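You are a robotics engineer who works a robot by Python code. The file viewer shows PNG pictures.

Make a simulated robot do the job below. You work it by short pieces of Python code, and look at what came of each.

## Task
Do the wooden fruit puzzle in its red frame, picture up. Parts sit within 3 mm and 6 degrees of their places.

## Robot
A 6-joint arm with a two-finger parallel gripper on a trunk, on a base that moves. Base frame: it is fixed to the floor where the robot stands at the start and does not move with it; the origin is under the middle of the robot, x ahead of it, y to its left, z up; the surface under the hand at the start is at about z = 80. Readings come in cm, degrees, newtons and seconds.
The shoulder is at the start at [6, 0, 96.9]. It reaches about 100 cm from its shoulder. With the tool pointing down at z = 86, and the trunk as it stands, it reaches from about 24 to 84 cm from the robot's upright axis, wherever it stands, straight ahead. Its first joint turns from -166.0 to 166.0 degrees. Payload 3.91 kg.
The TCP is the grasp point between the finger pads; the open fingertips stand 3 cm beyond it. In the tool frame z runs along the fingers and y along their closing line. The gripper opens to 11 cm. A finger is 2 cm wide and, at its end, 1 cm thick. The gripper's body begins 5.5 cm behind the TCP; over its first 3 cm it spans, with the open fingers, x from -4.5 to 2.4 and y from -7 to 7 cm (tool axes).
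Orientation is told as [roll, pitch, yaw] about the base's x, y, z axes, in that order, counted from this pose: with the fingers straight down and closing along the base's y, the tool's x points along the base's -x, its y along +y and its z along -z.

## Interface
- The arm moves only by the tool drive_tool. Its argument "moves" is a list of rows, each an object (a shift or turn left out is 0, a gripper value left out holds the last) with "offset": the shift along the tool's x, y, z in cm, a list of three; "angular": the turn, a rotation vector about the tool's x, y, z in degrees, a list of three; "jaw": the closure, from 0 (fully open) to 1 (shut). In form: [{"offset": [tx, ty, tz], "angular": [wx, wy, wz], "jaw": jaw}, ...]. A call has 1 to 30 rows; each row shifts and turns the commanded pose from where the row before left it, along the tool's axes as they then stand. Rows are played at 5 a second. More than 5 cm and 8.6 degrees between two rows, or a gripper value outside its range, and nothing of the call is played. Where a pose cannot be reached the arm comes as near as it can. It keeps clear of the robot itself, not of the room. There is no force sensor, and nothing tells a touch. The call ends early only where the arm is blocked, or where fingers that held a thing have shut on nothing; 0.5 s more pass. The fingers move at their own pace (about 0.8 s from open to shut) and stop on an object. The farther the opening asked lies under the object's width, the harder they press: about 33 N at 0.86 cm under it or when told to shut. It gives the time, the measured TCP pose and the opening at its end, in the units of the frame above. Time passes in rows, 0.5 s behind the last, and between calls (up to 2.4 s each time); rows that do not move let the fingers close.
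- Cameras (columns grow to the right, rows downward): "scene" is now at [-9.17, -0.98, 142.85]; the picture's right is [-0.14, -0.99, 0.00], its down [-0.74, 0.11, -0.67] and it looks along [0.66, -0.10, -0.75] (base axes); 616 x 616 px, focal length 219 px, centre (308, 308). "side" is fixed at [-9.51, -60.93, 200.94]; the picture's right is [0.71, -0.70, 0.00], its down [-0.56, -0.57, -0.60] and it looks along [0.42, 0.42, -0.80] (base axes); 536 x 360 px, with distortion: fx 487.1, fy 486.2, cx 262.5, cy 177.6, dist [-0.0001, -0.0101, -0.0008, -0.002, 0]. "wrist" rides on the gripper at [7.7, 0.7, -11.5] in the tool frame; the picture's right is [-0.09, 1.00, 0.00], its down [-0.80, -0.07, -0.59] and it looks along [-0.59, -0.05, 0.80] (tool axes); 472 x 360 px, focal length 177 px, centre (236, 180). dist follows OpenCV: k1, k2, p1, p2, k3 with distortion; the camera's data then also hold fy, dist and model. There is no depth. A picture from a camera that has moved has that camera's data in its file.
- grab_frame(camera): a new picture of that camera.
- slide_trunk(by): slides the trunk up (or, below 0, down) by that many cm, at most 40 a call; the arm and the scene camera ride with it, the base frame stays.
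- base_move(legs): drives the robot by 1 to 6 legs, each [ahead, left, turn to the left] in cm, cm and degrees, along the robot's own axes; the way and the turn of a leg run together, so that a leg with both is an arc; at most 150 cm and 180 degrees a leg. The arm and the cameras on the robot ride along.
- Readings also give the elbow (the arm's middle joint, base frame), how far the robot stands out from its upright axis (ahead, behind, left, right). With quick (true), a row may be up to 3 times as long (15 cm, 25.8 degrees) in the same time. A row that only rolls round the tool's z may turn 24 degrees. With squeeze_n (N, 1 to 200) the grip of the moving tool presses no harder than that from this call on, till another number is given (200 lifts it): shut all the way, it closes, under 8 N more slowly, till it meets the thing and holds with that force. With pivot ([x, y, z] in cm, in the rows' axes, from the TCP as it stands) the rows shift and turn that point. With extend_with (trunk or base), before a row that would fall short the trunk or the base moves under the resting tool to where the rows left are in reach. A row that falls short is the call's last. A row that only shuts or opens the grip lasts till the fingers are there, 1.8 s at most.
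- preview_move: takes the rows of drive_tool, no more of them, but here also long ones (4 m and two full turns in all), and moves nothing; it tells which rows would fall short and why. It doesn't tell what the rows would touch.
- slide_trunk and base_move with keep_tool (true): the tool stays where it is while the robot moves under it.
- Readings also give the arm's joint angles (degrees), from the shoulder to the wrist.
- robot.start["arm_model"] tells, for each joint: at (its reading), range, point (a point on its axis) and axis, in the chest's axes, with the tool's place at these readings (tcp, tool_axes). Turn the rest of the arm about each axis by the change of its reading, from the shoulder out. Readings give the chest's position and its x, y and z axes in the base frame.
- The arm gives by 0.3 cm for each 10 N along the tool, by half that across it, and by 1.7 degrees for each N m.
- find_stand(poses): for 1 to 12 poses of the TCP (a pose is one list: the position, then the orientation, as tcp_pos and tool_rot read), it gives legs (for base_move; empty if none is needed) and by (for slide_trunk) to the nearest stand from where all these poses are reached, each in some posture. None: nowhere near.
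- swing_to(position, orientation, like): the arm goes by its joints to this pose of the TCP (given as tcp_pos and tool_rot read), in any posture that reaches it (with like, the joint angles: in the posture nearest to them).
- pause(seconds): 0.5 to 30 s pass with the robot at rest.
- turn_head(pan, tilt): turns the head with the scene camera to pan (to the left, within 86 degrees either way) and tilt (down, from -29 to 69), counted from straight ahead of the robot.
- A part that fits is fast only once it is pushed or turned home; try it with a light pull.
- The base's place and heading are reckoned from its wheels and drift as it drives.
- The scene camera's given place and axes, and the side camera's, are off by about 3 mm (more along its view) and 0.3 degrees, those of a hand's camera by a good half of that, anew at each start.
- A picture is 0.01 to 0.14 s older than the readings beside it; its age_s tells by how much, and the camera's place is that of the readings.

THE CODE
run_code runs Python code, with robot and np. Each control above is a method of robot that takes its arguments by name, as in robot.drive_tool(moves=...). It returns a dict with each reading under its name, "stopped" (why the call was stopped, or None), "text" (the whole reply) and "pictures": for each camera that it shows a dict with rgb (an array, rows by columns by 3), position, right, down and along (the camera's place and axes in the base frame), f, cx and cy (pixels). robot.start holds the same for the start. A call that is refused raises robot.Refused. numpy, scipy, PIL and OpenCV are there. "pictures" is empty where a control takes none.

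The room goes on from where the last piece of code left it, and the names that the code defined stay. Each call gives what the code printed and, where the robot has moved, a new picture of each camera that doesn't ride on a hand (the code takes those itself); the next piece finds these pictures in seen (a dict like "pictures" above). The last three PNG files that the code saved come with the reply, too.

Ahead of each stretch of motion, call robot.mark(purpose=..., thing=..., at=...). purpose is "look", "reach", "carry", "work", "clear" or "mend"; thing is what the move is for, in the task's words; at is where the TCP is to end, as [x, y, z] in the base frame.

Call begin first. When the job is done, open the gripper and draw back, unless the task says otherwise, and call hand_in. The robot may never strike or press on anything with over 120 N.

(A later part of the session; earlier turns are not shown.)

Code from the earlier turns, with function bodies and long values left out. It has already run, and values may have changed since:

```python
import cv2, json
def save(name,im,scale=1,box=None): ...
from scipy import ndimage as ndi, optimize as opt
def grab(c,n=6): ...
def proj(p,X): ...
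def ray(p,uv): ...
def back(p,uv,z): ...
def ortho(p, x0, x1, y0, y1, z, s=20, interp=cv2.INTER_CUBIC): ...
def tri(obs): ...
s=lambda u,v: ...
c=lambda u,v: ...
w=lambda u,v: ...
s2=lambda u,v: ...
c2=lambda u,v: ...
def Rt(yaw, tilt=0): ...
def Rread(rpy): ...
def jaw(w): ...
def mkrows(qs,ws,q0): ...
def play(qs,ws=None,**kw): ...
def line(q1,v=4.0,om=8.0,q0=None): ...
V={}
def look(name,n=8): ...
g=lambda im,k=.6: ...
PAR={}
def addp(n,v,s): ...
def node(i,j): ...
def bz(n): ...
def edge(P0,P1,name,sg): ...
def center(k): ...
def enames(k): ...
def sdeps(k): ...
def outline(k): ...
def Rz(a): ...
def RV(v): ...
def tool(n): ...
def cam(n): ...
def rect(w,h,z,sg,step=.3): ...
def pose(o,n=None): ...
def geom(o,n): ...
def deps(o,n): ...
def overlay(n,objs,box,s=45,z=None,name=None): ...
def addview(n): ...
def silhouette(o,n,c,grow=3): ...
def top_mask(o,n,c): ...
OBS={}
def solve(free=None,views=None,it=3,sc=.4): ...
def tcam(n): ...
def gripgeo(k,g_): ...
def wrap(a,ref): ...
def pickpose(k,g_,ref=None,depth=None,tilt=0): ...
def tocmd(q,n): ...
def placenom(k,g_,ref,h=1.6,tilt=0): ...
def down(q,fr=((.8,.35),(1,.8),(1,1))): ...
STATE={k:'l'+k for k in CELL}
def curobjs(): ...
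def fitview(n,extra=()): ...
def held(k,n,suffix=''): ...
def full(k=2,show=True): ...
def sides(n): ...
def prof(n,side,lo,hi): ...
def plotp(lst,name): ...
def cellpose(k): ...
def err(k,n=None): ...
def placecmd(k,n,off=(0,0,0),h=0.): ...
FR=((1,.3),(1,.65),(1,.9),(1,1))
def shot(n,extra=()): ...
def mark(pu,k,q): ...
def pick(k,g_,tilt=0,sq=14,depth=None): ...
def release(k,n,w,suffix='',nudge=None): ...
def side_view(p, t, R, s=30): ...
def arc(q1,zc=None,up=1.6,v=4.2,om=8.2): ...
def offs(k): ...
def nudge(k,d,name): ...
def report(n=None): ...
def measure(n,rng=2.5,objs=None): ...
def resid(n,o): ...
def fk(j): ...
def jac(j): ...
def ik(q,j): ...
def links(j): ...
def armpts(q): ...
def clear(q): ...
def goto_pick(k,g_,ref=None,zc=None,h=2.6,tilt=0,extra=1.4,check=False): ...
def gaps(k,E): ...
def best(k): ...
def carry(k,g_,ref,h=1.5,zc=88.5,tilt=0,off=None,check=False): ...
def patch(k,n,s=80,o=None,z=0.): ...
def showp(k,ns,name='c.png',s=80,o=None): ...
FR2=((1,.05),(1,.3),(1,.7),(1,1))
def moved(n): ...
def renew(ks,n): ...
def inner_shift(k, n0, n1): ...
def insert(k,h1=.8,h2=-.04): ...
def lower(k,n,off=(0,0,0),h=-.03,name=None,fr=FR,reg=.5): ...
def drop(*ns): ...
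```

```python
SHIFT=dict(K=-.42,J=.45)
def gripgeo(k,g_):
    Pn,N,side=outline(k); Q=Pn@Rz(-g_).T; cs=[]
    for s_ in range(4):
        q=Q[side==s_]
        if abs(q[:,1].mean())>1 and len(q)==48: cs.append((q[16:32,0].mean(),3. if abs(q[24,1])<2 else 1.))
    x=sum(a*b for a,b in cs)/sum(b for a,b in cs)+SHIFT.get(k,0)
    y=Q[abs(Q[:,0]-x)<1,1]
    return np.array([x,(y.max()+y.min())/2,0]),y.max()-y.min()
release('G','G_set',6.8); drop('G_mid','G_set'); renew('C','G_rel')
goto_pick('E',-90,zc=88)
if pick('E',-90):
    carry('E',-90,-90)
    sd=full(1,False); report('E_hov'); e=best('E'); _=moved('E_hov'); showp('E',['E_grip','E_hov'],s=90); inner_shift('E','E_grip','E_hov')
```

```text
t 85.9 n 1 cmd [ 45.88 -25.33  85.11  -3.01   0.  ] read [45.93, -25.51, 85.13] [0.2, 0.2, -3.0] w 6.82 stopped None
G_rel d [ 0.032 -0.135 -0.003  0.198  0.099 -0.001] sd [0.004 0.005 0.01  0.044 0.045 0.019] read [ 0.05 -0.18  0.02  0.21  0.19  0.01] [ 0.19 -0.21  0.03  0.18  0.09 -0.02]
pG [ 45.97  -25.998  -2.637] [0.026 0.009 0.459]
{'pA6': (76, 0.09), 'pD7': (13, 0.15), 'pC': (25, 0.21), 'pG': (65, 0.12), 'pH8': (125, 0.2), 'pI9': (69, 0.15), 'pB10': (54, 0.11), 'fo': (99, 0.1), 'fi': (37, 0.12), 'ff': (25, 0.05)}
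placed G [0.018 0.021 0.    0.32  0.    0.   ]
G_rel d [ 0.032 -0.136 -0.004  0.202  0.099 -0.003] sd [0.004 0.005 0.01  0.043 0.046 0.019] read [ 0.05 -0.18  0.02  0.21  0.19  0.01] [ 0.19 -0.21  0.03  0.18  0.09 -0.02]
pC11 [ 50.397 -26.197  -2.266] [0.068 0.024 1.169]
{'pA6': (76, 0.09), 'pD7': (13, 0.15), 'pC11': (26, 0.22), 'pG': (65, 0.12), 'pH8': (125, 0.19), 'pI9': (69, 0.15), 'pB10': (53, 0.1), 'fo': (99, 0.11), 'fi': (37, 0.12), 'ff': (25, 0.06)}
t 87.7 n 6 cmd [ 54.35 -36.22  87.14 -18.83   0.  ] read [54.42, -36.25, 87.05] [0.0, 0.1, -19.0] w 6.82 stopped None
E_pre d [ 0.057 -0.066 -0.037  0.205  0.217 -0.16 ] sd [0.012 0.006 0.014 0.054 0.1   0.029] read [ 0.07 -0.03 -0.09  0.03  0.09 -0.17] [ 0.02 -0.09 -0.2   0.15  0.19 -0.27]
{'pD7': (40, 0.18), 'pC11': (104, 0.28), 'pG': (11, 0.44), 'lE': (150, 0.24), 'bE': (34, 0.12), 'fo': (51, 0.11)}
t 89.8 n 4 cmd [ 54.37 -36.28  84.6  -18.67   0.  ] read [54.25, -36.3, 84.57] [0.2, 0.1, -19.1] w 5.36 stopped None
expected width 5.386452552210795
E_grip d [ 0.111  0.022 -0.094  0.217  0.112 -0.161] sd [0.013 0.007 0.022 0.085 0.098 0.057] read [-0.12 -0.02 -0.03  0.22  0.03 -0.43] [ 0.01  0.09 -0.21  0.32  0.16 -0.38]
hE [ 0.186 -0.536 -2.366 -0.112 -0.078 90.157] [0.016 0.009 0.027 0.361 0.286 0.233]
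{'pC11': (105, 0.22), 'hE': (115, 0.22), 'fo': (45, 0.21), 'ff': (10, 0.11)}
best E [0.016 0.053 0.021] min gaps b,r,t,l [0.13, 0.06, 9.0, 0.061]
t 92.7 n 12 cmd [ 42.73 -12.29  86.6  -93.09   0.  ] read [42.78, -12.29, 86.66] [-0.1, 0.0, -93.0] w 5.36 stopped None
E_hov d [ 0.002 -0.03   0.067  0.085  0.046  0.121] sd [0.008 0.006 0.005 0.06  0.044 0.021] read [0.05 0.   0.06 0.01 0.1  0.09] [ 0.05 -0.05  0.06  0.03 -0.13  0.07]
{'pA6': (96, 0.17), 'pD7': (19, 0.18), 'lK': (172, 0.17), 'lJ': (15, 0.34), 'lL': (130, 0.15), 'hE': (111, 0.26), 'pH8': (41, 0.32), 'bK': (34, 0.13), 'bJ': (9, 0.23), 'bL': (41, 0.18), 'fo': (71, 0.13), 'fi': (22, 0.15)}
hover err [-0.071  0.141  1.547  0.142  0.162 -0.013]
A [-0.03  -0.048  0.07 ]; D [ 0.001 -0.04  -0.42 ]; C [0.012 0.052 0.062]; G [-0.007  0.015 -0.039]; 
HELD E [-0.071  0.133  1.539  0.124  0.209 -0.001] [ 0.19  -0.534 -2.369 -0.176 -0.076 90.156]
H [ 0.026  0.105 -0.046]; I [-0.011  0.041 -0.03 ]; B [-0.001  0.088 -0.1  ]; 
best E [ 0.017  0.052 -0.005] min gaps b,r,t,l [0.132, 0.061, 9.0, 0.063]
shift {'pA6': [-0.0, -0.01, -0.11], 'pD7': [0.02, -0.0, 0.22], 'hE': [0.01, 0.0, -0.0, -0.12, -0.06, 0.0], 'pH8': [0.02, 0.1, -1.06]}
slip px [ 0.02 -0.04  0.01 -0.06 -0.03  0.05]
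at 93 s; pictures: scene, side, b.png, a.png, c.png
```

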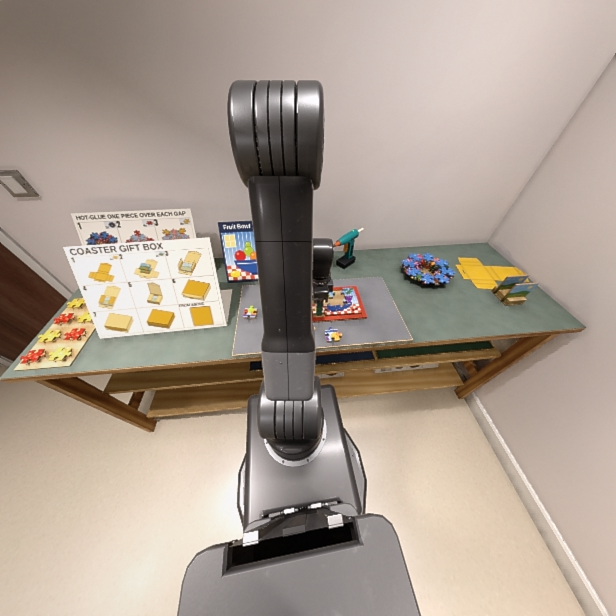

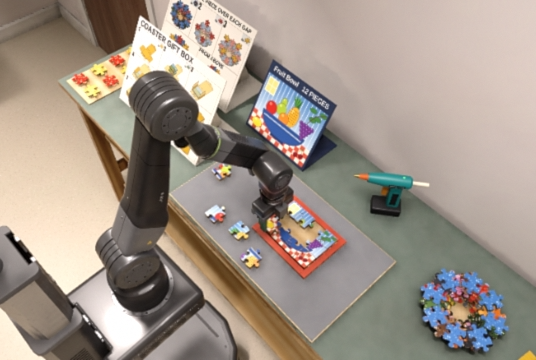

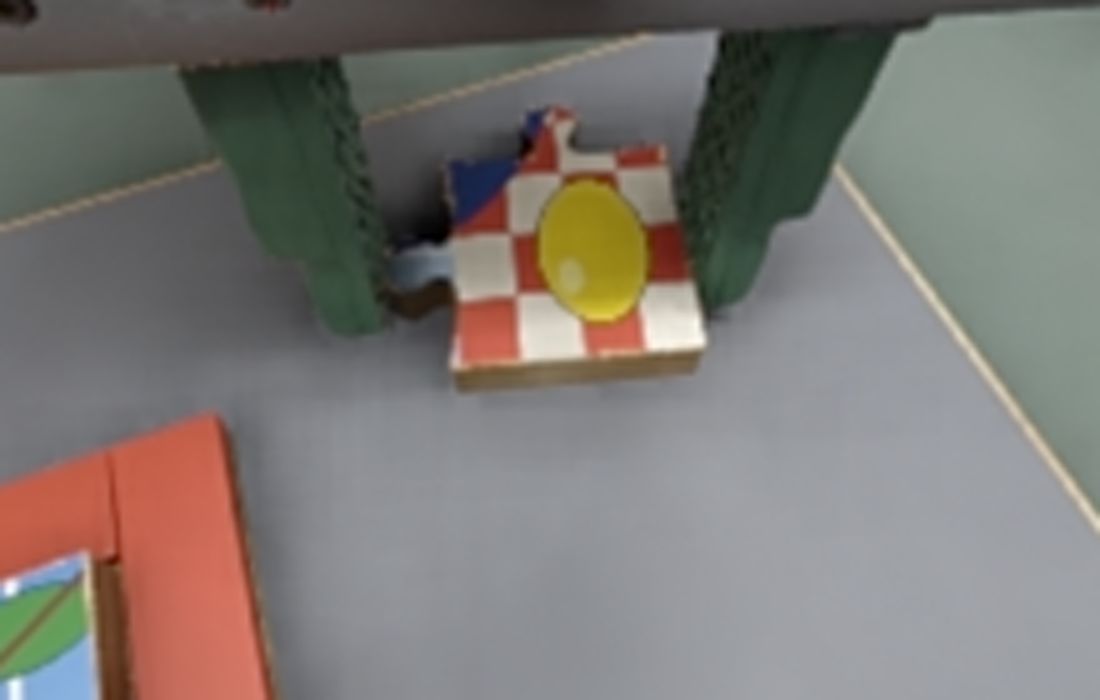

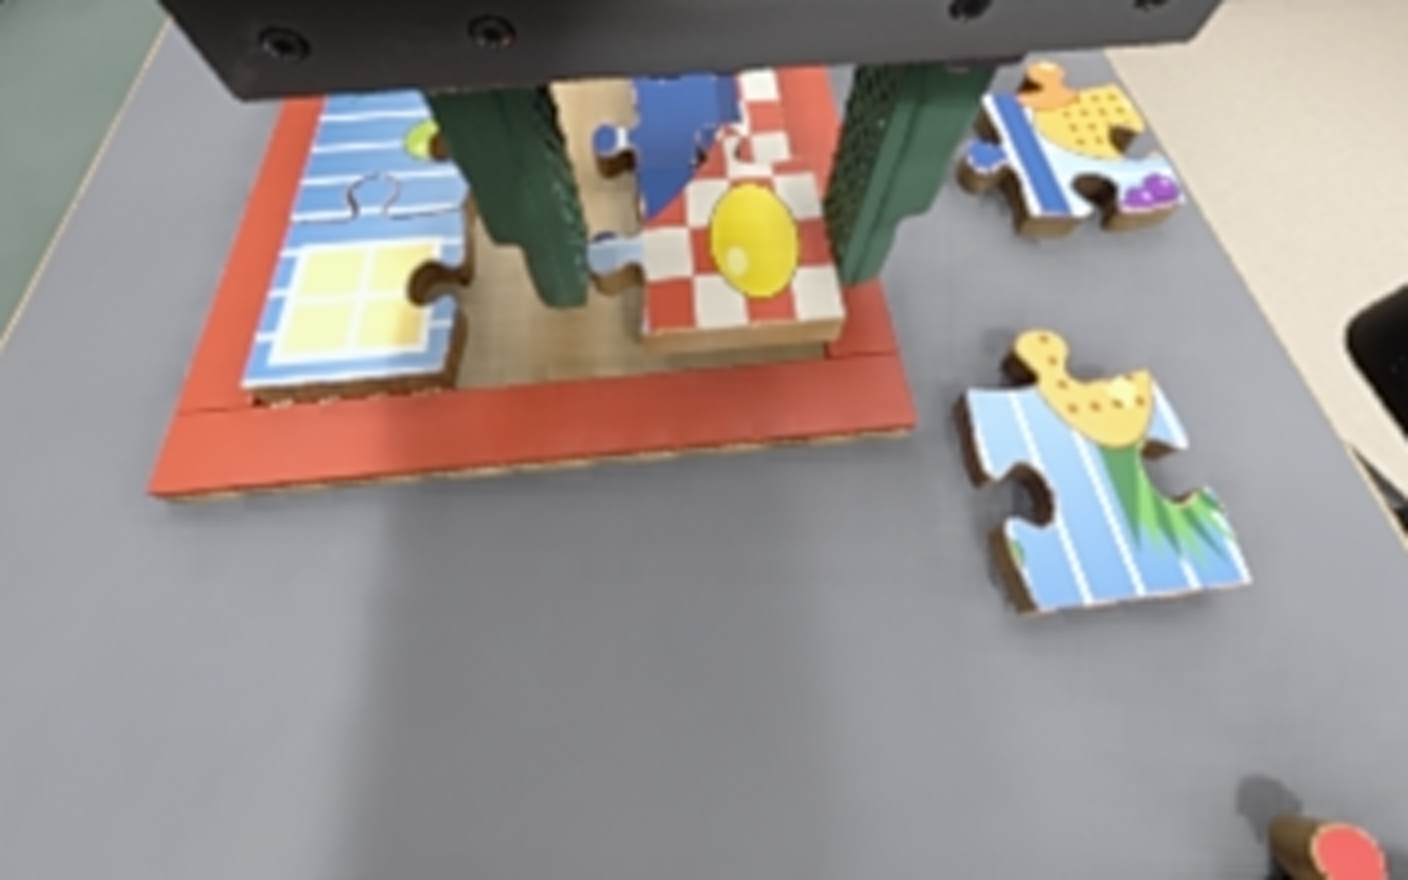

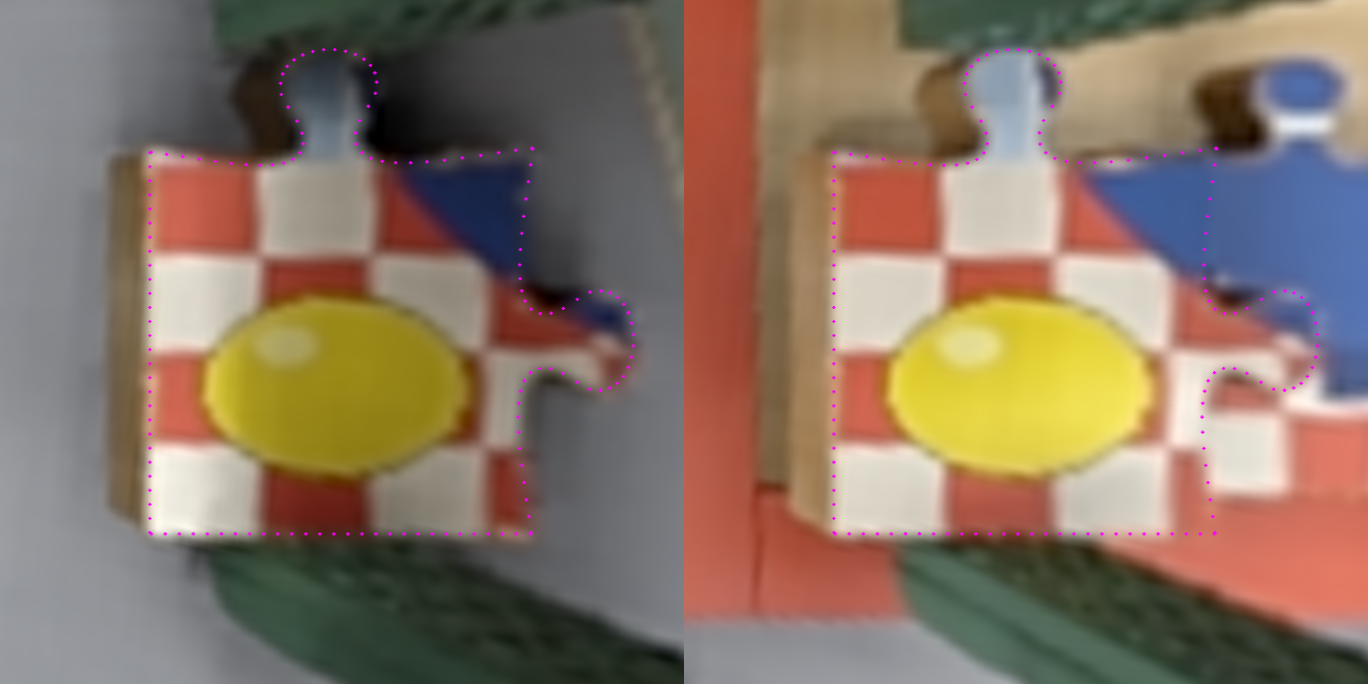

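```python
def insert(k,h1=.8,h2=-.04,e1=None,e2=None):
    if e1 is None: e1=e2=best(k)
    lower(k,k+'_hov',e1,h=h1,name=k+'_mid',fr=FR2); moved(k+'_mid')
    sl=inner_shift(k,k+'_hov',k+'_mid'); z=err(k,k+'_mid')[2]
    if sl>.45 or z>h1+.17: print('CHECK'); return False
    if h2 is not None:
        lower(k,k+'_mid',e2,h=h2,fr=((1,.15),(1,.6),(1,1))); moved(k+'_set'); inner_shift(k,k+'_hov',k+'_set')
    return True
print(insert('E',h1=.75,e1=(.025,.095,0),e2=(.0,.025,0)))
```

```text
t 93.8 n 4 cmd [ 42.8  -12.32  85.81 -93.17   0.  ] read [42.81, -12.41, 85.85] [-0.1, 0.1, -93.5] w 5.36 stopped None
E_mid d [ 0.018 -0.073  0.015  0.177  0.085 -0.258] sd [0.007 0.005 0.005 0.062 0.043 0.02 ] read [ 0.01 -0.09  0.04  0.11  0.09 -0.33] [ 0.03 -0.12 -0.07  0.23  0.06 -0.34]
{'pA6': (94, 0.13), 'pD7': (14, 0.1), 'lK': (172, 0.18), 'lJ': (13, 0.22), 'lL': (109, 0.17), 'hE': (110, 0.19), 'pH8': (34, 0.36), 'bK': (35, 0.12), 'bL': (41, 0.15), 'fo': (67, 0.09), 'fi': (9, 0.12)}
set err [ 0.013  0.083  0.703 -0.323  0.265 -0.112]
shift {'pA6': [0.0, -0.01, -0.14], 'pD7': [0.01, -0.0, 0.12], 'hE': [0.0, -0.0, -0.01, 0.15, -0.14, 0.13], 'pH8': [0.01, 0.07, -0.16]}
slip px [-0.    0.   -0.    0.    0.    0.01]
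t 94.8 n 3 cmd [ 42.79 -12.36  85.06 -92.85   0.  ] read [42.84, -12.37, 85.07] [0.0, 0.1, -92.8] w 5.36 stopped None
E_set d [ 0.034 -0.077  0.046  0.161  0.141 -0.073] sd [0.007 0.004 0.005 0.068 0.042 0.021] read [ 0.05 -0.01  0.01  0.1  -0.    0.05] [ 0.01 -0.07  0.03  0.13  0.12 -0.17]
{'pA6': (95, 0.11), 'pD7': (10, 0.04), 'lK': (172, 0.17), 'lL': (109, 0.18), 'hE': (118, 0.22), 'pH8': (30, 0.24), 'bK': (33, 0.16), 'bL': (42, 0.14), 'fo': (66, 0.09)}
set err [ 0.023  0.031 -0.009  0.185  0.321 -0.094]
shift {'pA6': [-0.0, -0.01, -0.02], 'pD7': [0.02, -0.0, 0.57], 'hE': [0.01, -0.01, -0.01, 0.56, 0.37, -0.06], 'pH8': [0.0, -0.02, 0.12]}
slip px [-0.02  0.08  0.    0.01  0.05  0.01]
True
at 95 s; pictures: scene, side, a.png
```

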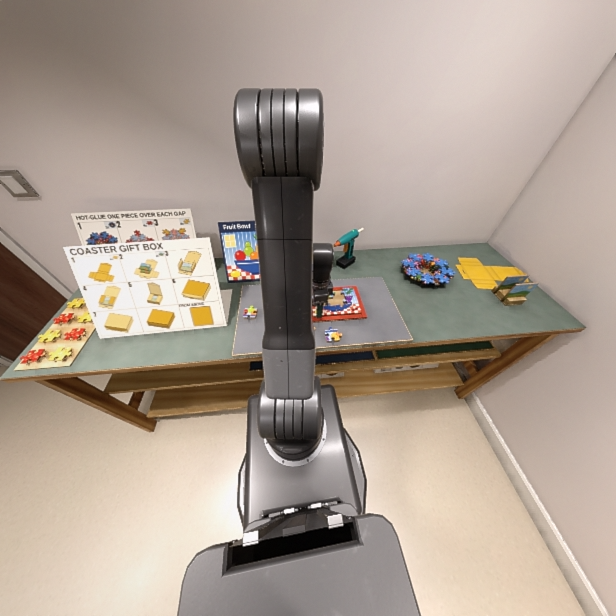

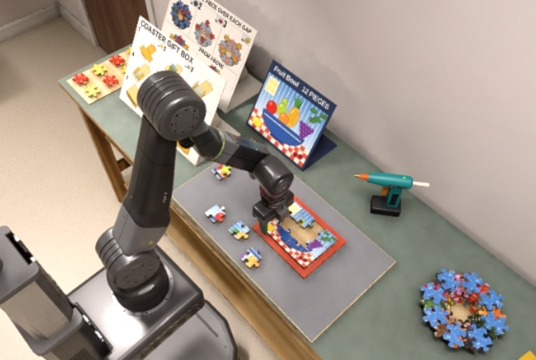

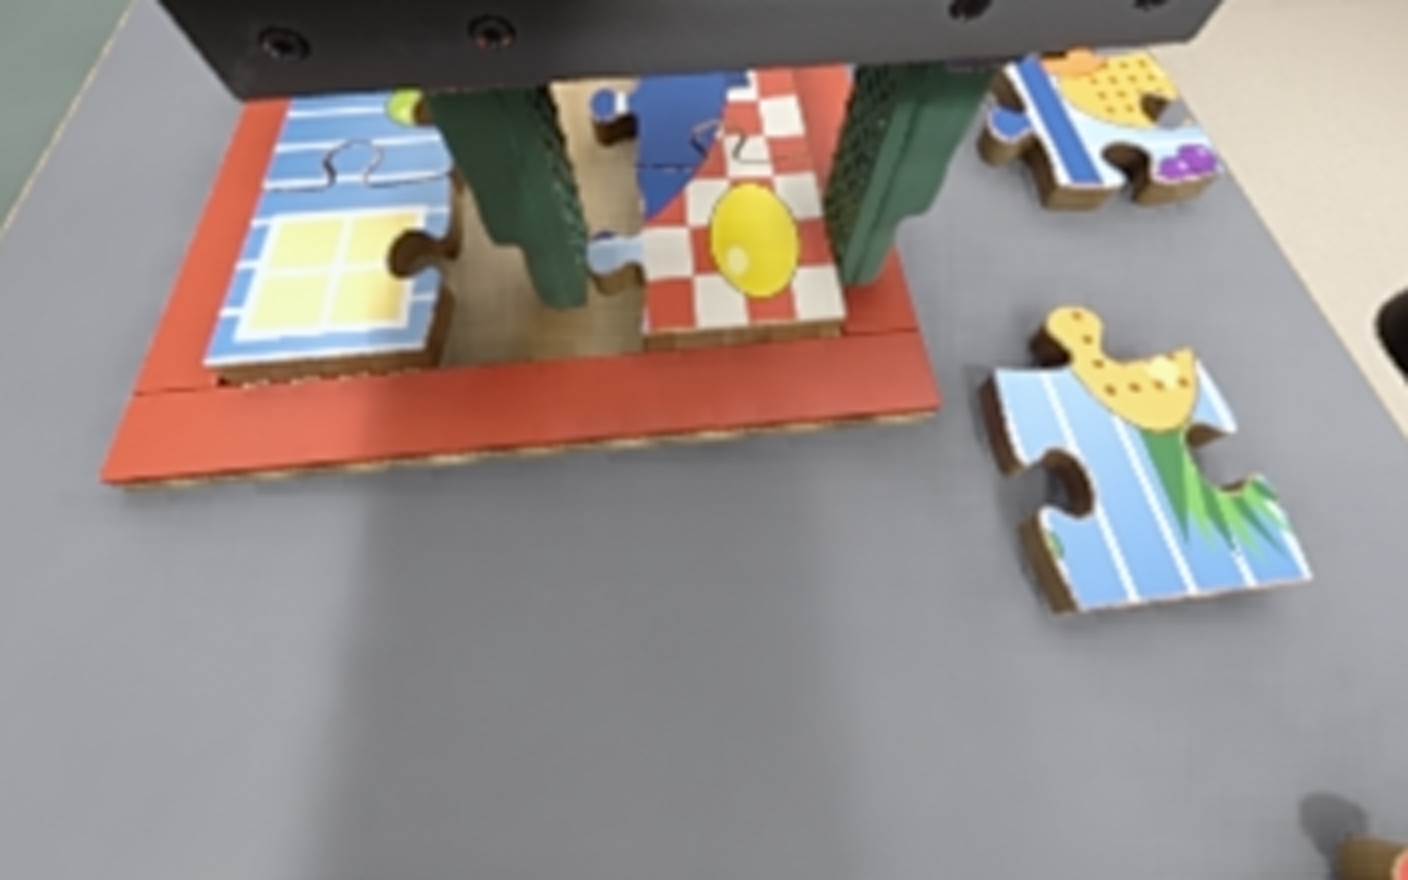

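```python
release('E','E_set',6.8); drop('E_mid','E_set')
goto_pick('K',-90,zc=88)
if pick('K',-90):
    carry('K',-90,-90)
    renew('H','K_hov'); sd=full(1,False); report('K_hov'); e=best('K'); _=moved('K_hov'); showp('K',['K_grip','K_hov'],s=90); inner_shift('K','K_grip','K_hov')
```

```text
t 95.6 n 1 cmd [ 42.79 -12.36  85.06 -92.85   0.  ] read [42.79, -12.41, 85.08] [-0.1, 0.1, -92.8] w 6.76 stopped None
E_rel d [-0.005 -0.091 -0.016  0.179  0.165 -0.071] sd [0.007 0.004 0.005 0.07  0.042 0.021] read [ 0.   -0.05  0.02  0.1   0.09  0.05] [ 0.08  0.05 -0.06  0.14  0.21 -0.13]
pE [ 42.262 -12.605  -2.826] [0.009 0.009 0.233]
{'pA6': (84, 0.12), 'pD7': (10, 0.07), 'lK': (172, 0.17), 'lL': (97, 0.21), 'pE': (93, 0.17), 'pH8': (29, 0.18), 'bK': (31, 0.13), 'bL': (34, 0.1), 'fo': (68, 0.08)}
placed E [0.015 0.019 0.    0.125 0.    0.   ]
t 99.5 n 14 cmd [34.72 -7.27 87.14 -1.7   0.  ] read [34.76, -7.44, 87.14] [0.0, -0.1, -1.8] w 6.76 stopped None
K_pre d [ 0.04  -0.209 -0.001 -0.073 -0.223 -0.249] sd [0.005 0.005 0.005 0.019 0.043 0.017] read [ 0.04 -0.17 -0.   -0.   -0.1  -0.1 ] [ 0.03 -0.27 -0.03 -0.07 -0.04 -0.35]
{'lK': (170, 0.21), 'lJ': (172, 0.13), 'lF': (141, 0.24), 'lL': (191, 0.15), 'pE': (21, 0.23), 'pI9': (13, 0.18), 'pB10': (47, 0.22), 'bK': (30, 0.14), 'bJ': (31, 0.26), 'bF': (38, 0.07), 'bL': (53, 0.19), 'fo': (59, 0.14)}
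t 101.8 n 4 cmd [34.76 -7.19 84.56 -1.45  0.  ] read [34.91, -7.24, 84.72] [0.0, 0.1, -1.3] w 5.42 stopped None
expected width 5.438248471676576
K_grip d [ 0.112 -0.121  0.024 -0.049 -0.028  0.008] sd [0.003 0.004 0.004 0.017 0.035 0.016] read [ 0.15 -0.05  0.16  0.    0.1   0.15] [ 0.06 -0.11  0.1   0.05  0.11  0.02]
hK [ 0.418  0.615 -2.441  0.043 -0.144 90.754] [0.013 0.009 0.019 0.358 0.312 0.259]
{'hK': (133, 0.24), 'lJ': (172, 0.15), 'lF': (147, 0.26), 'lL': (192, 0.17), 'pB10': (49, 0.26), 'bJ': (34, 0.2), 'bF': (43, 0.19), 'bL': (52, 0.17), 'fo': (53, 0.09)}
best K [-0.009  0.006  0.023] min gaps b,r,t,l [9.0, 0.066, 0.123, 0.053]
t 105.7 n 14 cmd [ 49.9  -21.27  86.67 -93.68   0.  ] read [49.98, -21.38, 86.77] [0.2, 0.2, -93.7] w 5.39 stopped None
K_hov d [ 0.066 -0.116  0.062  0.062 -0.227 -0.047] sd [0.004 0.007 0.011 0.055 0.034 0.022] read [ 0.08 -0.11  0.1   0.19 -0.21 -0.02] [ 0.09 -0.17 -0.01  0.23 -0.21 -0.1 ]
{'pA6': (69, 0.23), 'pD7': (75, 0.21), 'hK': (136, 0.24), 'pC11': (10, 0.13), 'lL': (144, 0.12), 'pE': (101, 0.15), 'pH8': (69, 0.17), 'pI9': (54, 0.24), 'pB10': (13, 0.13), 'bL': (39, 0.12), 'fo': (68, 0.1)}
hover err [-0.01   0.011  1.544 -0.025 -0.26   0.085]
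K_hov d [ 0.065 -0.116  0.064  0.056 -0.234 -0.049] sd [0.005 0.007 0.011 0.055 0.035 0.022] read [ 0.08 -0.11  0.1   0.19 -0.21 -0.02] [ 0.09 -0.17 -0.01  0.23 -0.21 -0.1 ]
pH12 [ 42.045 -16.901  -3.199] [0.007 0.02  0.335]
{'pA6': (69, 0.23), 'pD7': (75, 0.21), 'hK': (136, 0.24), 'pC11': (10, 0.13), 'lL': (144, 0.12), 'pE': (101, 0.15), 'pH12': (68, 0.16), 'pI9': (54, 0.23), 'pB10': (13, 0.14), 'bL': (39, 0.12), 'fo': (68, 0.11)}
A [-0.038 -0.058 -0.095]; D [-0.001 -0.035 -0.368]; 
HELD K [-0.019  0.006  1.541 -0.174 -0.252  0.033] [ 0.42   0.611 -2.445  0.001 -0.115 90.611]
C [0.012 0.052 0.01 ]; G [-0.012  0.012 -0.087]; E [ 0.008  0.015 -0.036]; H [ 0.017  0.108 -0.208]; I [-0.01   0.041 -0.054]; B [-0.     0.082 -0.123]; 
best K [-0.008  0.008  0.044] min gaps b,r,t,l [9.0, 0.068, 0.121, 0.056]
shift {'pA6': [-0.0, -0.01, -0.22], 'pD7': [-0.0, 0.01, -0.14], 'hK': [0.0, -0.0, -0.0, -0.11, 0.2, -0.07], 'pC11': [0.01, -0.0, 0.63], 'pE': [-0.0, -0.0, -0.07], 'pH12': [0.0, 0.0, -0.01], 'pI9': [0.01, 0.02, -0.18], 'pB10': [-0.02, 0.0, 0.21]}
slip px [ 0.03 -0.04  0.06 -0.04  0.01  0.07]
at 106 s; pictures: scene, side, b.png, a.png, c.png
```

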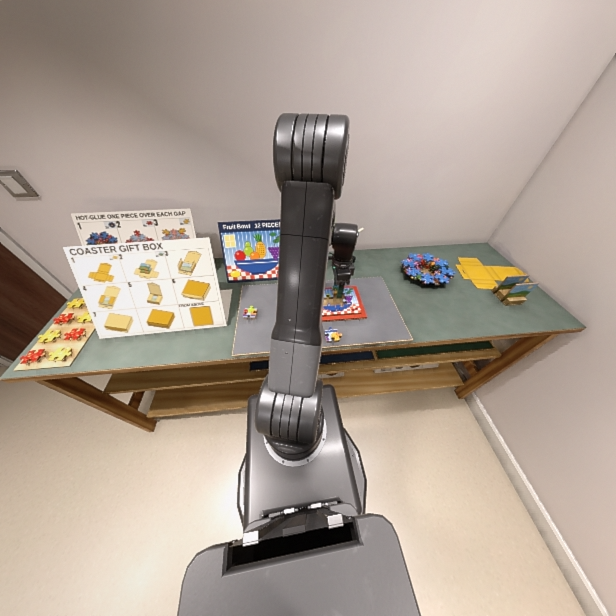

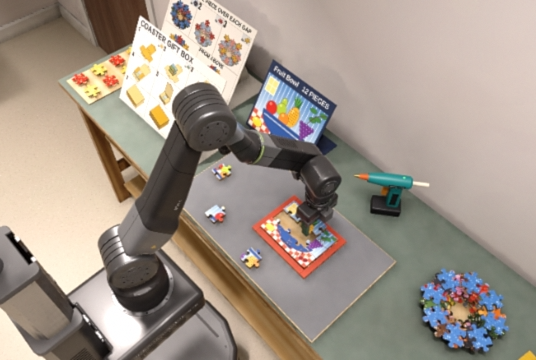

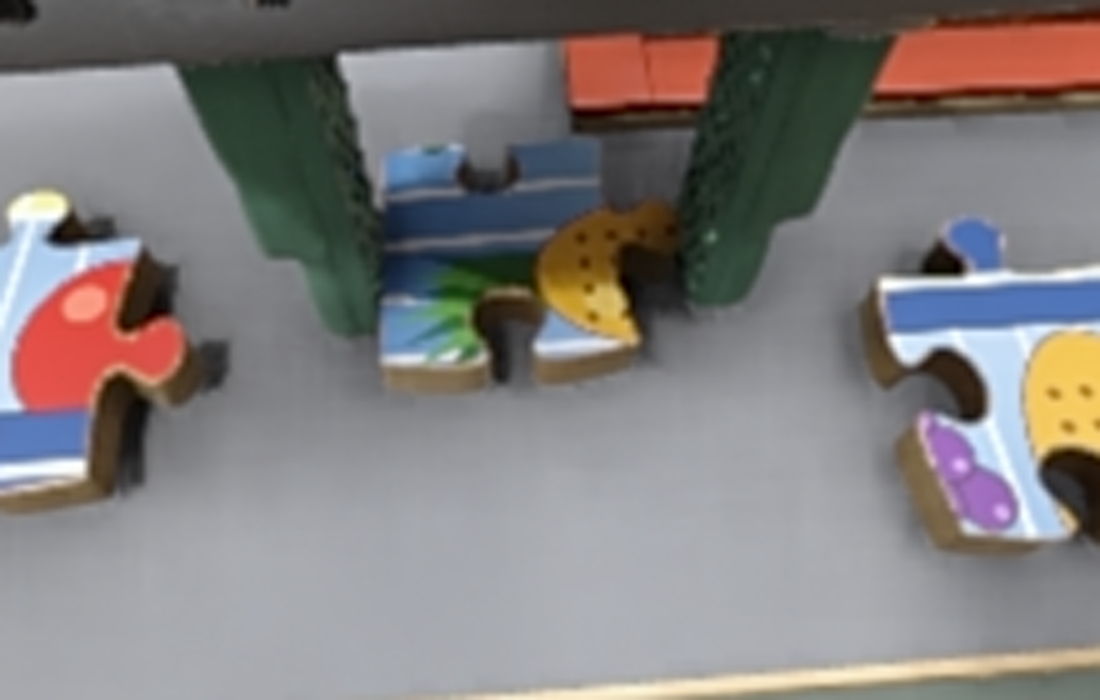

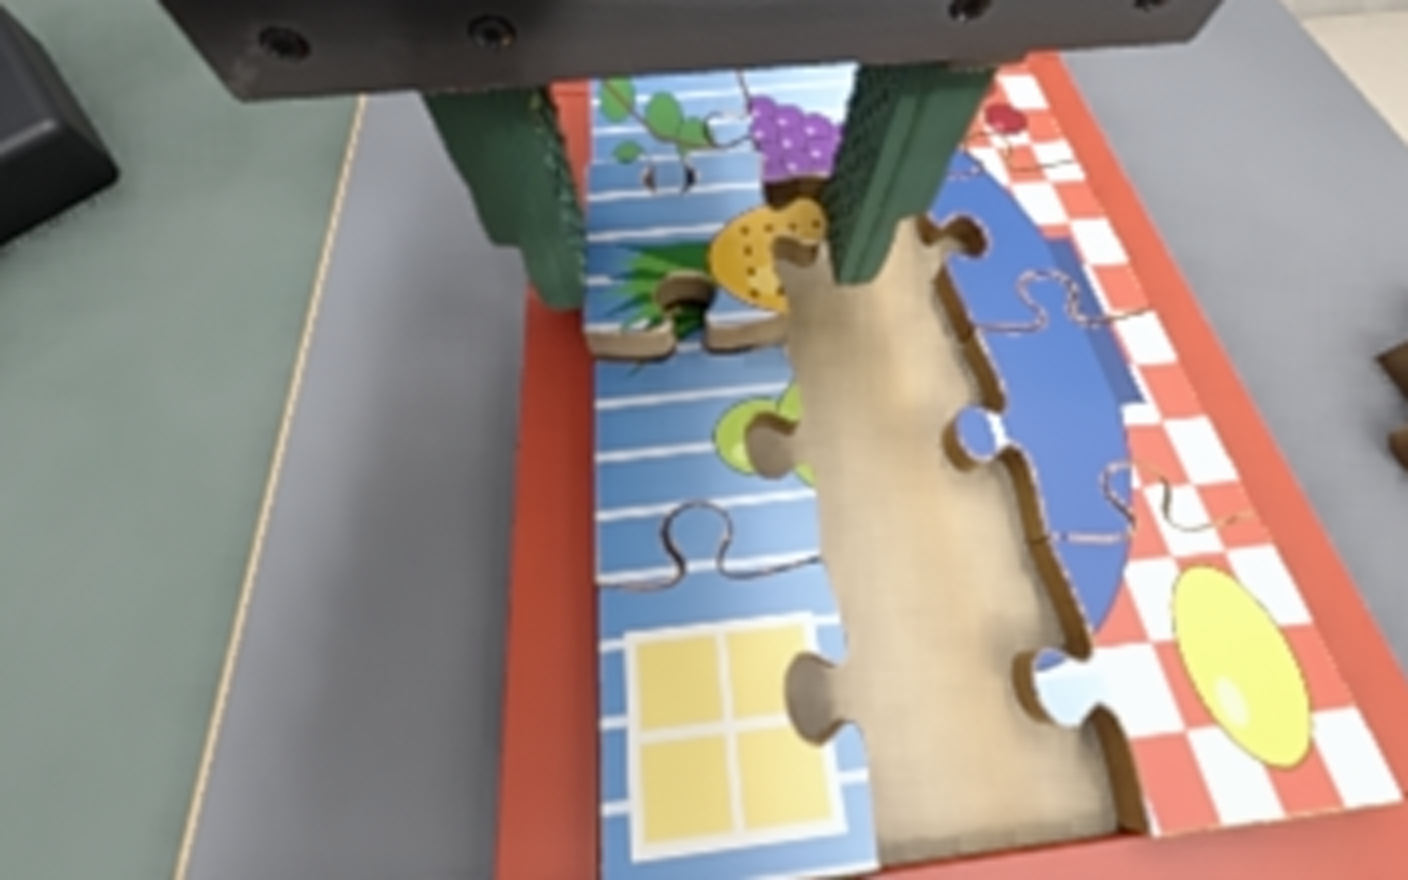

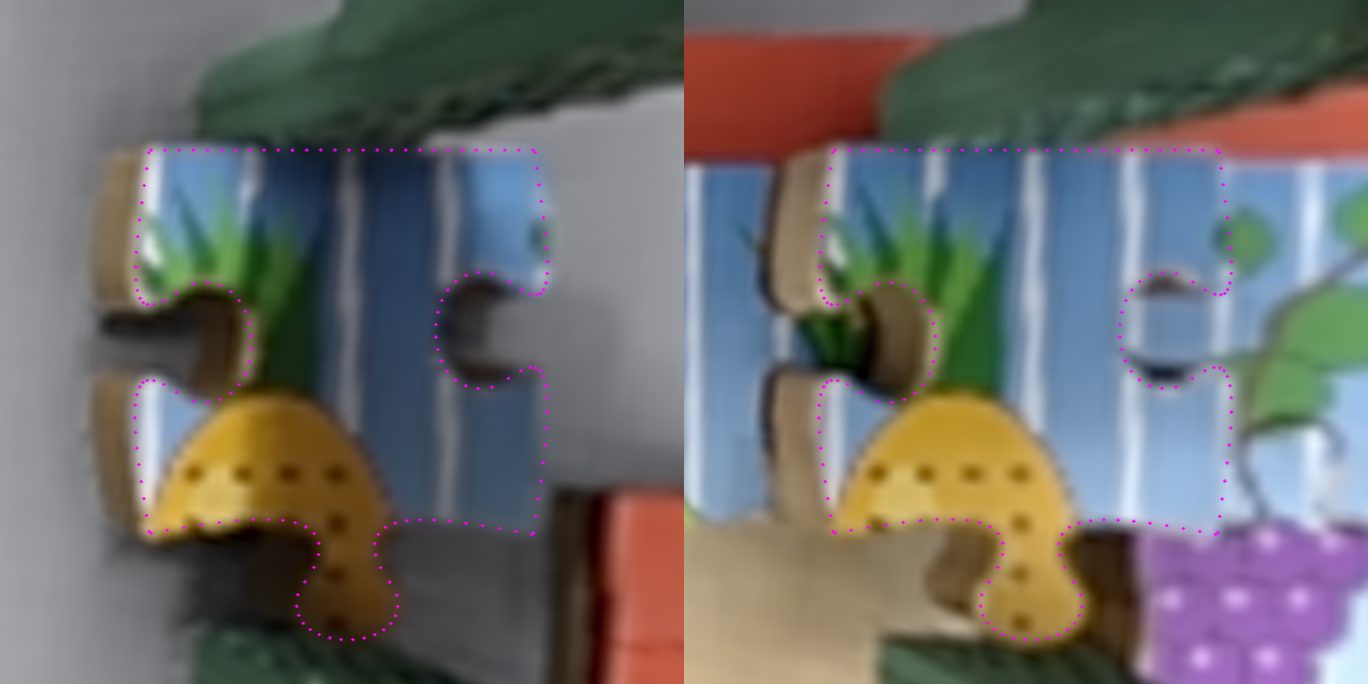

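```python
print(insert('K',h1=.8,e1=(0,.005,.15),e2=(.0,.04,.2)))
```

```text
t 106.8 n 4 cmd [ 49.89 -21.3   85.93 -93.38   0.  ] read [50.04, -21.44, 85.93] [0.2, 0.2, -93.7] w 5.39 stopped None
K_mid d [ 0.047 -0.11   0.032  0.117 -0.246 -0.383] sd [0.004 0.006 0.01  0.053 0.033 0.023] read [ 0.15 -0.14  0.    0.19 -0.21 -0.32] [ 0.02 -0.13  0.03  0.13 -0.25 -0.42]
{'pA6': (68, 0.24), 'pD7': (70, 0.28), 'hK': (132, 0.2), 'pC11': (10, 0.09), 'lL': (110, 0.16), 'pG': (9, 0.16), 'pE': (101, 0.19), 'pH12': (70, 0.16), 'pI9': (54, 0.21), 'pB10': (12, 0.24), 'bL': (41, 0.16), 'fo': (64, 0.09)}
set err [-0.041 -0.017  0.768 -0.202 -0.239 -0.001]
shift {'pA6': [0.01, 0.01, 0.31], 'pD7': [-0.0, 0.06, 0.35], 'hK': [-0.01, -0.01, 0.0, 0.34, -0.49, 0.17], 'pC11': [-0.01, 0.0, -0.25], 'pG': [-0.05, -0.02, 0.45], 'pE': [-0.0, -0.01, -0.06], 'pH12': [-0.01, -0.01, 0.12], 'pI9': [0.01, 0.03, -0.4], 'pB10': [-0.03, 0.0, 0.02]}
slip px [ 0.01  0.01  0.02  0.01 -0.    0.01]
t 107.7 n 3 cmd [ 49.94 -21.26  85.12 -92.98   0.  ] read [50.1, -21.34, 85.21] [0.1, 0.2, -93.2] w 5.39 stopped None
K_set d [ 0.021 -0.114  0.075  0.235 -0.175 -0.363] sd [0.004 0.006 0.01  0.053 0.032 0.026] read [ 0.16 -0.08  0.09  0.19 -0.11 -0.22] [ 0.07 -0.1   0.03  0.24 -0.09 -0.3 ]
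{'pA6': (66, 0.35), 'pD7': (65, 0.25), 'hK': (133, 0.24), 'pC11': (9, 0.06), 'lL': (93, 0.21), 'pG': (8, 0.14), 'pE': (100, 0.2), 'pH12': (68, 0.15), 'pI9': (54, 0.25), 'pB10': (8, 0.35), 'bL': (39, 0.15), 'fo': (62, 0.11)}
set err [-0.02   0.038  0.001  0.221 -0.17  -0.119]
shift {'pA6': [0.01, 0.06, 0.44], 'pD7': [0.01, 0.11, 0.28], 'hK': [0.0, -0.01, 0.0, 0.78, 0.71, 0.1], 'pC11': [-0.02, 0.0, -0.44], 'pG': [0.03, 0.01, -0.92], 'pE': [-0.0, -0.01, -0.13], 'pH12': [-0.0, -0.02, 0.19], 'pI9': [0.01, 0.04, -0.42], 'pB10': [-0.03, 0.0, 0.5]}
slip px [ 0.01  0.   -0.01  0.04  0.   -0.02]
True
at 108 s; pictures: scene, side, a.png
```

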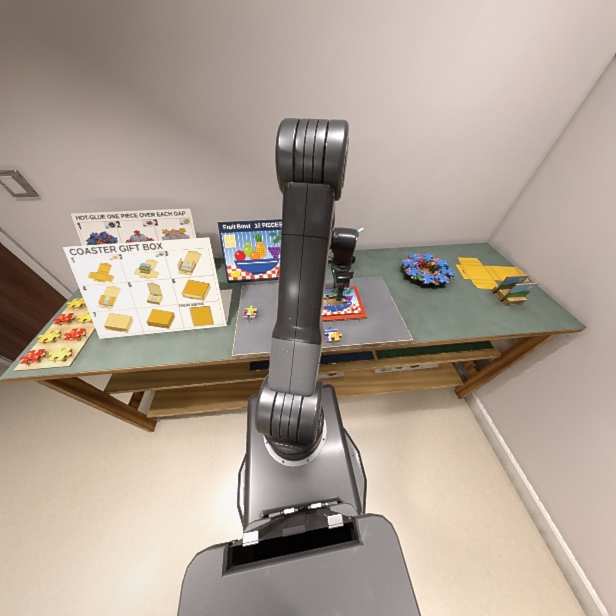

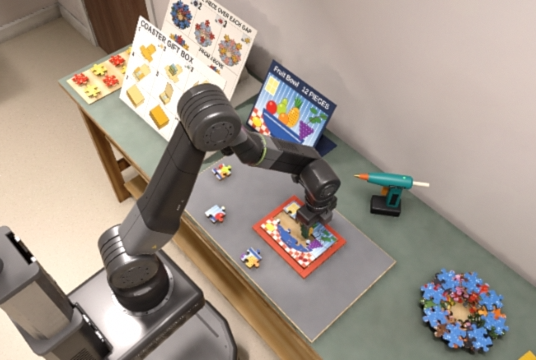

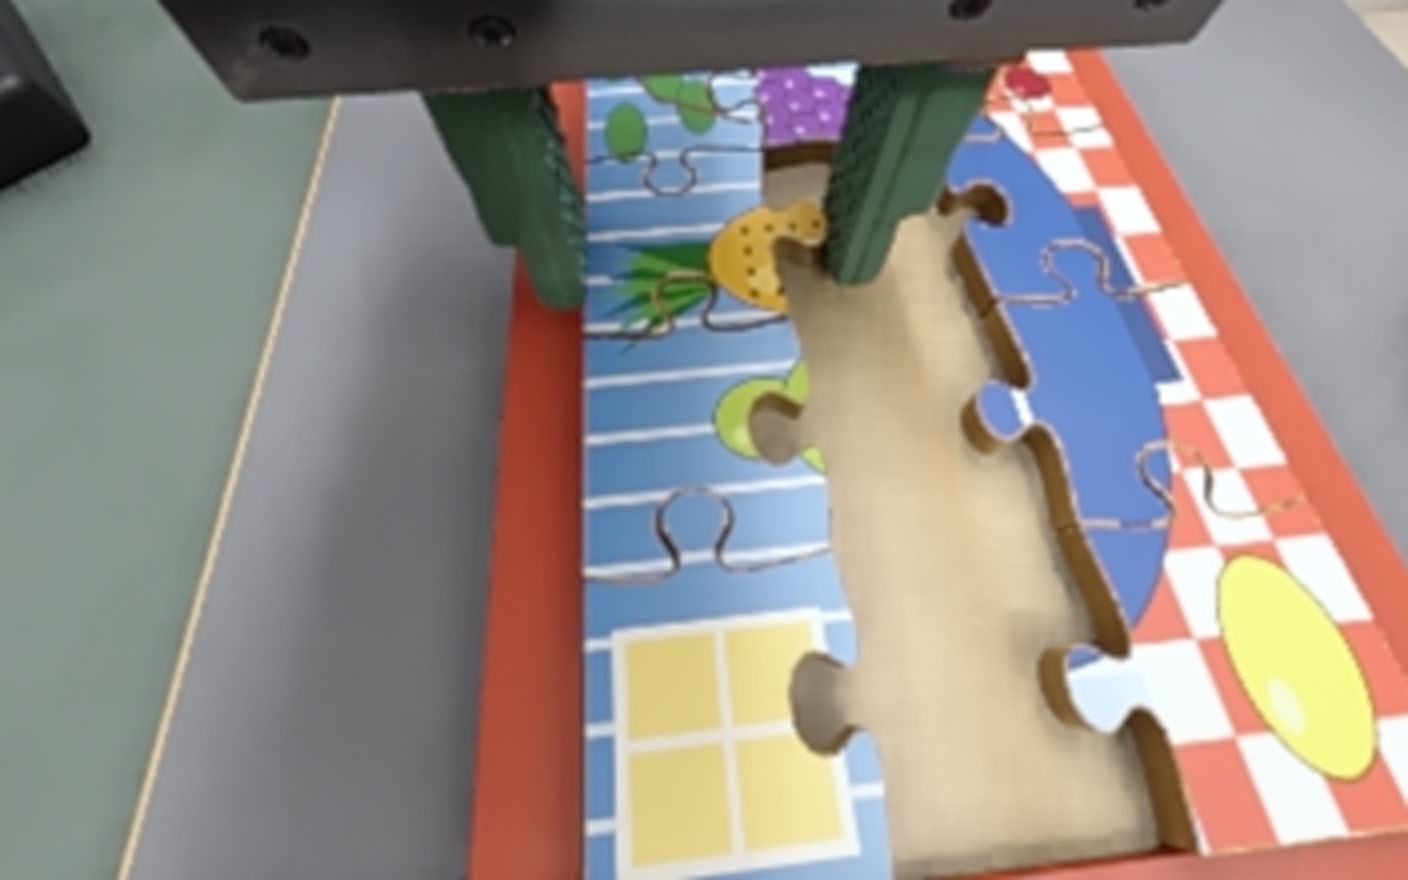

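```python
release('K','K_set',6.9); drop('K_mid','K_set'); renew('AD','K_rel'); report()
goto_pick('L',90,zc=88.3)
if pick('L',90,depth=.46):
    carry('L',90,90,zc=87.8)
    renew('KCG','L_hov'); sd=full(1,False); report('L_hov'); e=best('L'); _=moved('L_hov'); showp('L',['L_grip','L_hov'],s=90); inner_shift('L','L_grip','L_hov')
```

```text
t 108.8 n 1 cmd [ 49.94 -21.26  85.12 -92.98   0.  ] read [50.03, -21.3, 85.1] [0.0, 0.2, -93.2] w 6.89 stopped None
K_rel d [ 0.032 -0.104  0.004  0.278 -0.121 -0.356] sd [0.004 0.006 0.009 0.052 0.031 0.027] read [ 0.09 -0.04 -0.02  0.2  -0.01 -0.22] [-0.05 -0.01 -0.02  0.33 -0.09 -0.3 ]
pK [ 50.564 -21.78   -3.132] [0.011 0.029 0.526]
{'pA6': (68, 0.31), 'pD7': (64, 0.31), 'pK': (59, 0.19), 'pC11': (9, 0.05), 'lL': (92, 0.17), 'pG': (21, 0.23), 'pE': (101, 0.17), 'pH12': (68, 0.17), 'pI9': (41, 0.2), 'bL': (39, 0.13), 'fo': (60, 0.11)}
placed K [-0.013  0.072  0.    -0.184  0.     0.   ]
K_rel d [ 0.041 -0.084  0.012  0.201 -0.118 -0.286] sd [0.005 0.007 0.009 0.055 0.03  0.029] read [ 0.09 -0.04 -0.02  0.2  -0.01 -0.22] [-0.05 -0.01 -0.02  0.33 -0.09 -0.3 ]
pA13 [ 50.989 -13.04   -2.508] [0.006 0.011 0.23 ]
pD14 [ 50.805 -17.364  -3.023] [0.007 0.014 0.295]
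{'pA13': (66, 0.14), 'pD14': (68, 0.13), 'pK': (61, 0.21), 'pC11': (9, 0.16), 'lL': (92, 0.17), 'pG': (21, 0.2), 'pE': (101, 0.15), 'pH12': (68, 0.15), 'pI9': (41, 0.22), 'bL': (39, 0.16), 'fo': (60, 0.1)}
A [-0.037  0.032  0.441]; D [ 0.001  0.099 -0.074]; K [-0.013  0.072 -0.184]; C [0.012 0.052 0.01 ]; G [-0.012  0.012 -0.087]; E [ 0.008  0.015 -0.036]; H [ 0.017  0.108 -0.208]; I [-0.01   0.041 -0.054]; B [-0.     0.082 -0.123]; 
t 111.2 n 7 cmd [ 31.99 -15.18  87.14 -92.73   0.  ] read [32.02, -15.24, 87.17] [0.1, 0.2, -92.6] w 6.89 stopped None
L_pre d [ 0.018 -0.046  0.001  0.291 -0.078 -0.06 ] sd [0.005 0.009 0.012 0.047 0.038 0.027] read [ 0.03 -0.06  0.03  0.2  -0.11  0.13] [-0.03 -0.15 -0.05  0.27 -0.17 -0.05]
{'pA13': (54, 0.1), 'pD14': (67, 0.2), 'pK': (63, 0.23), 'pC11': (36, 0.26), 'lL': (192, 0.13), 'pE': (96, 0.19), 'pH12': (62, 0.21), 'pI9': (25, 0.32), 'bL': (14, 0.2), 'fo': (82, 0.17), 'fi': (10, 0.19)}
t 113.4 n 4 cmd [ 32.05 -15.25  84.68 -92.67   0.  ] read [32.05, -15.34, 84.73] [-0.1, -0.2, -92.6] w 5.49 stopped None
expected width 5.541169463806581
L_grip d [ 0.069 -0.054 -0.018 -0.078  0.19  -0.014] sd [0.007 0.009 0.02  0.05  0.055 0.039] read [-0.   -0.09  0.05 -0.2   0.11  0.07] [ 0.01 -0.06 -0.14 -0.11  0.11 -0.06]
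hL [  0.093  -0.463  -2.52    0.289  -0.133 270.191] [0.014 0.006 0.025 0.328 0.274 0.184]
{'pA13': (22, 0.14), 'pD14': (42, 0.14), 'pK': (61, 0.21), 'pC11': (37, 0.22), 'hL': (160, 0.17), 'pE': (97, 0.19), 'pH12': (64, 0.23), 'fo': (63, 0.17), 'fi': (10, 0.39)}
best L [-0.01   0.051  0.132] min gaps b,r,t,l [0.108, 0.092, 0.089, 9.0]
t 119.3 n 24 cmd [ 45.63 -21.52  86.75  86.99   0.  ] read [45.72, -21.78, 86.78] [-0.3, -0.2, 86.7] w 5.49 stopped None
L_hov d [ 0.066 -0.169 -0.063  0.162 -0.303 -0.281] sd [0.012 0.006 0.009 0.079 0.092 0.032] read [ 0.09 -0.26  0.03  0.18 -0.31 -0.29] [ 0.07 -0.08 -0.    0.15 -0.31 -0.37]
{'pD14': (27, 0.29), 'pK': (22, 0.25), 'pC11': (55, 0.14), 'hL': (158, 0.24), 'pG': (24, 0.1), 'pH12': (30, 0.26), 'pI9': (22, 0.12), 'pB10': (55, 0.13), 'fo': (96, 0.15)}
hover err [-0.008  0.012  1.42  -0.148 -0.022 -0.31 ]
L_hov d [ 0.081 -0.173 -0.047  0.173 -0.244 -0.303] sd [0.013 0.008 0.01  0.085 0.093 0.04 ] read [ 0.09 -0.26  0.03  0.18 -0.31 -0.29] [ 0.07 -0.08 -0.    0.15 -0.31 -0.37]
pK15 [ 50.602 -21.782  -2.702] [0.016 0.15  0.605]
pC16 [ 50.386 -26.199  -3.204] [0.011 0.008 0.22 ]
pG17 [ 45.928 -26.004  -3.162] [0.142 0.011 0.341]
{'pD14': (27, 0.32), 'pK15': (23, 0.08), 'pC16': (57, 0.12), 'hL': (158, 0.24), 'pG17': (24, 0.11), 'pH12': (32, 0.2), 'pI9': (22, 0.12), 'pB10': (55, 0.11), 'fo': (96, 0.12)}
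A [-0.037  0.036  0.533]; D [0.01  0.109 0.079]; K [0.026 0.074 0.241]; C [ 0.037  0.044 -0.251]; 
HELD L [ 0.002  0.014  1.436 -0.271  0.043 -0.344] [  0.098  -0.462  -2.519   0.305  -0.132 270.088]
G [-0.028  0.009 -0.203]; E [ 0.004  0.019 -0.036]; H [ 0.011  0.12  -0.307]; I [-0.009  0.043 -0.062]; B [-0.001  0.078 -0.095]; 
best L [ 0.001  0.045 -0.022] min gaps b,r,t,l [0.105, 0.08, 0.087, 9.0]
shift {'pD14': [0.0, -0.01, -0.79], 'pK15': [-0.0, 0.0, 0.04], 'pC16': [-0.0, -0.0, -0.01], 'hL': [0.01, 0.0, -0.01, 0.29, -0.28, -0.1], 'pG17': [-0.03, 0.0, -0.01], 'pH12': [-0.01, 0.01, -0.89], 'pI9': [0.0, -0.0, 0.19], 'pB10': [-0.0, -0.0, 0.19]}
slip px [-0.01 -0.    0.02  0.01  0.02  0.07]
at 119 s; pictures: scene, side, b.png, a.png, c.png
```

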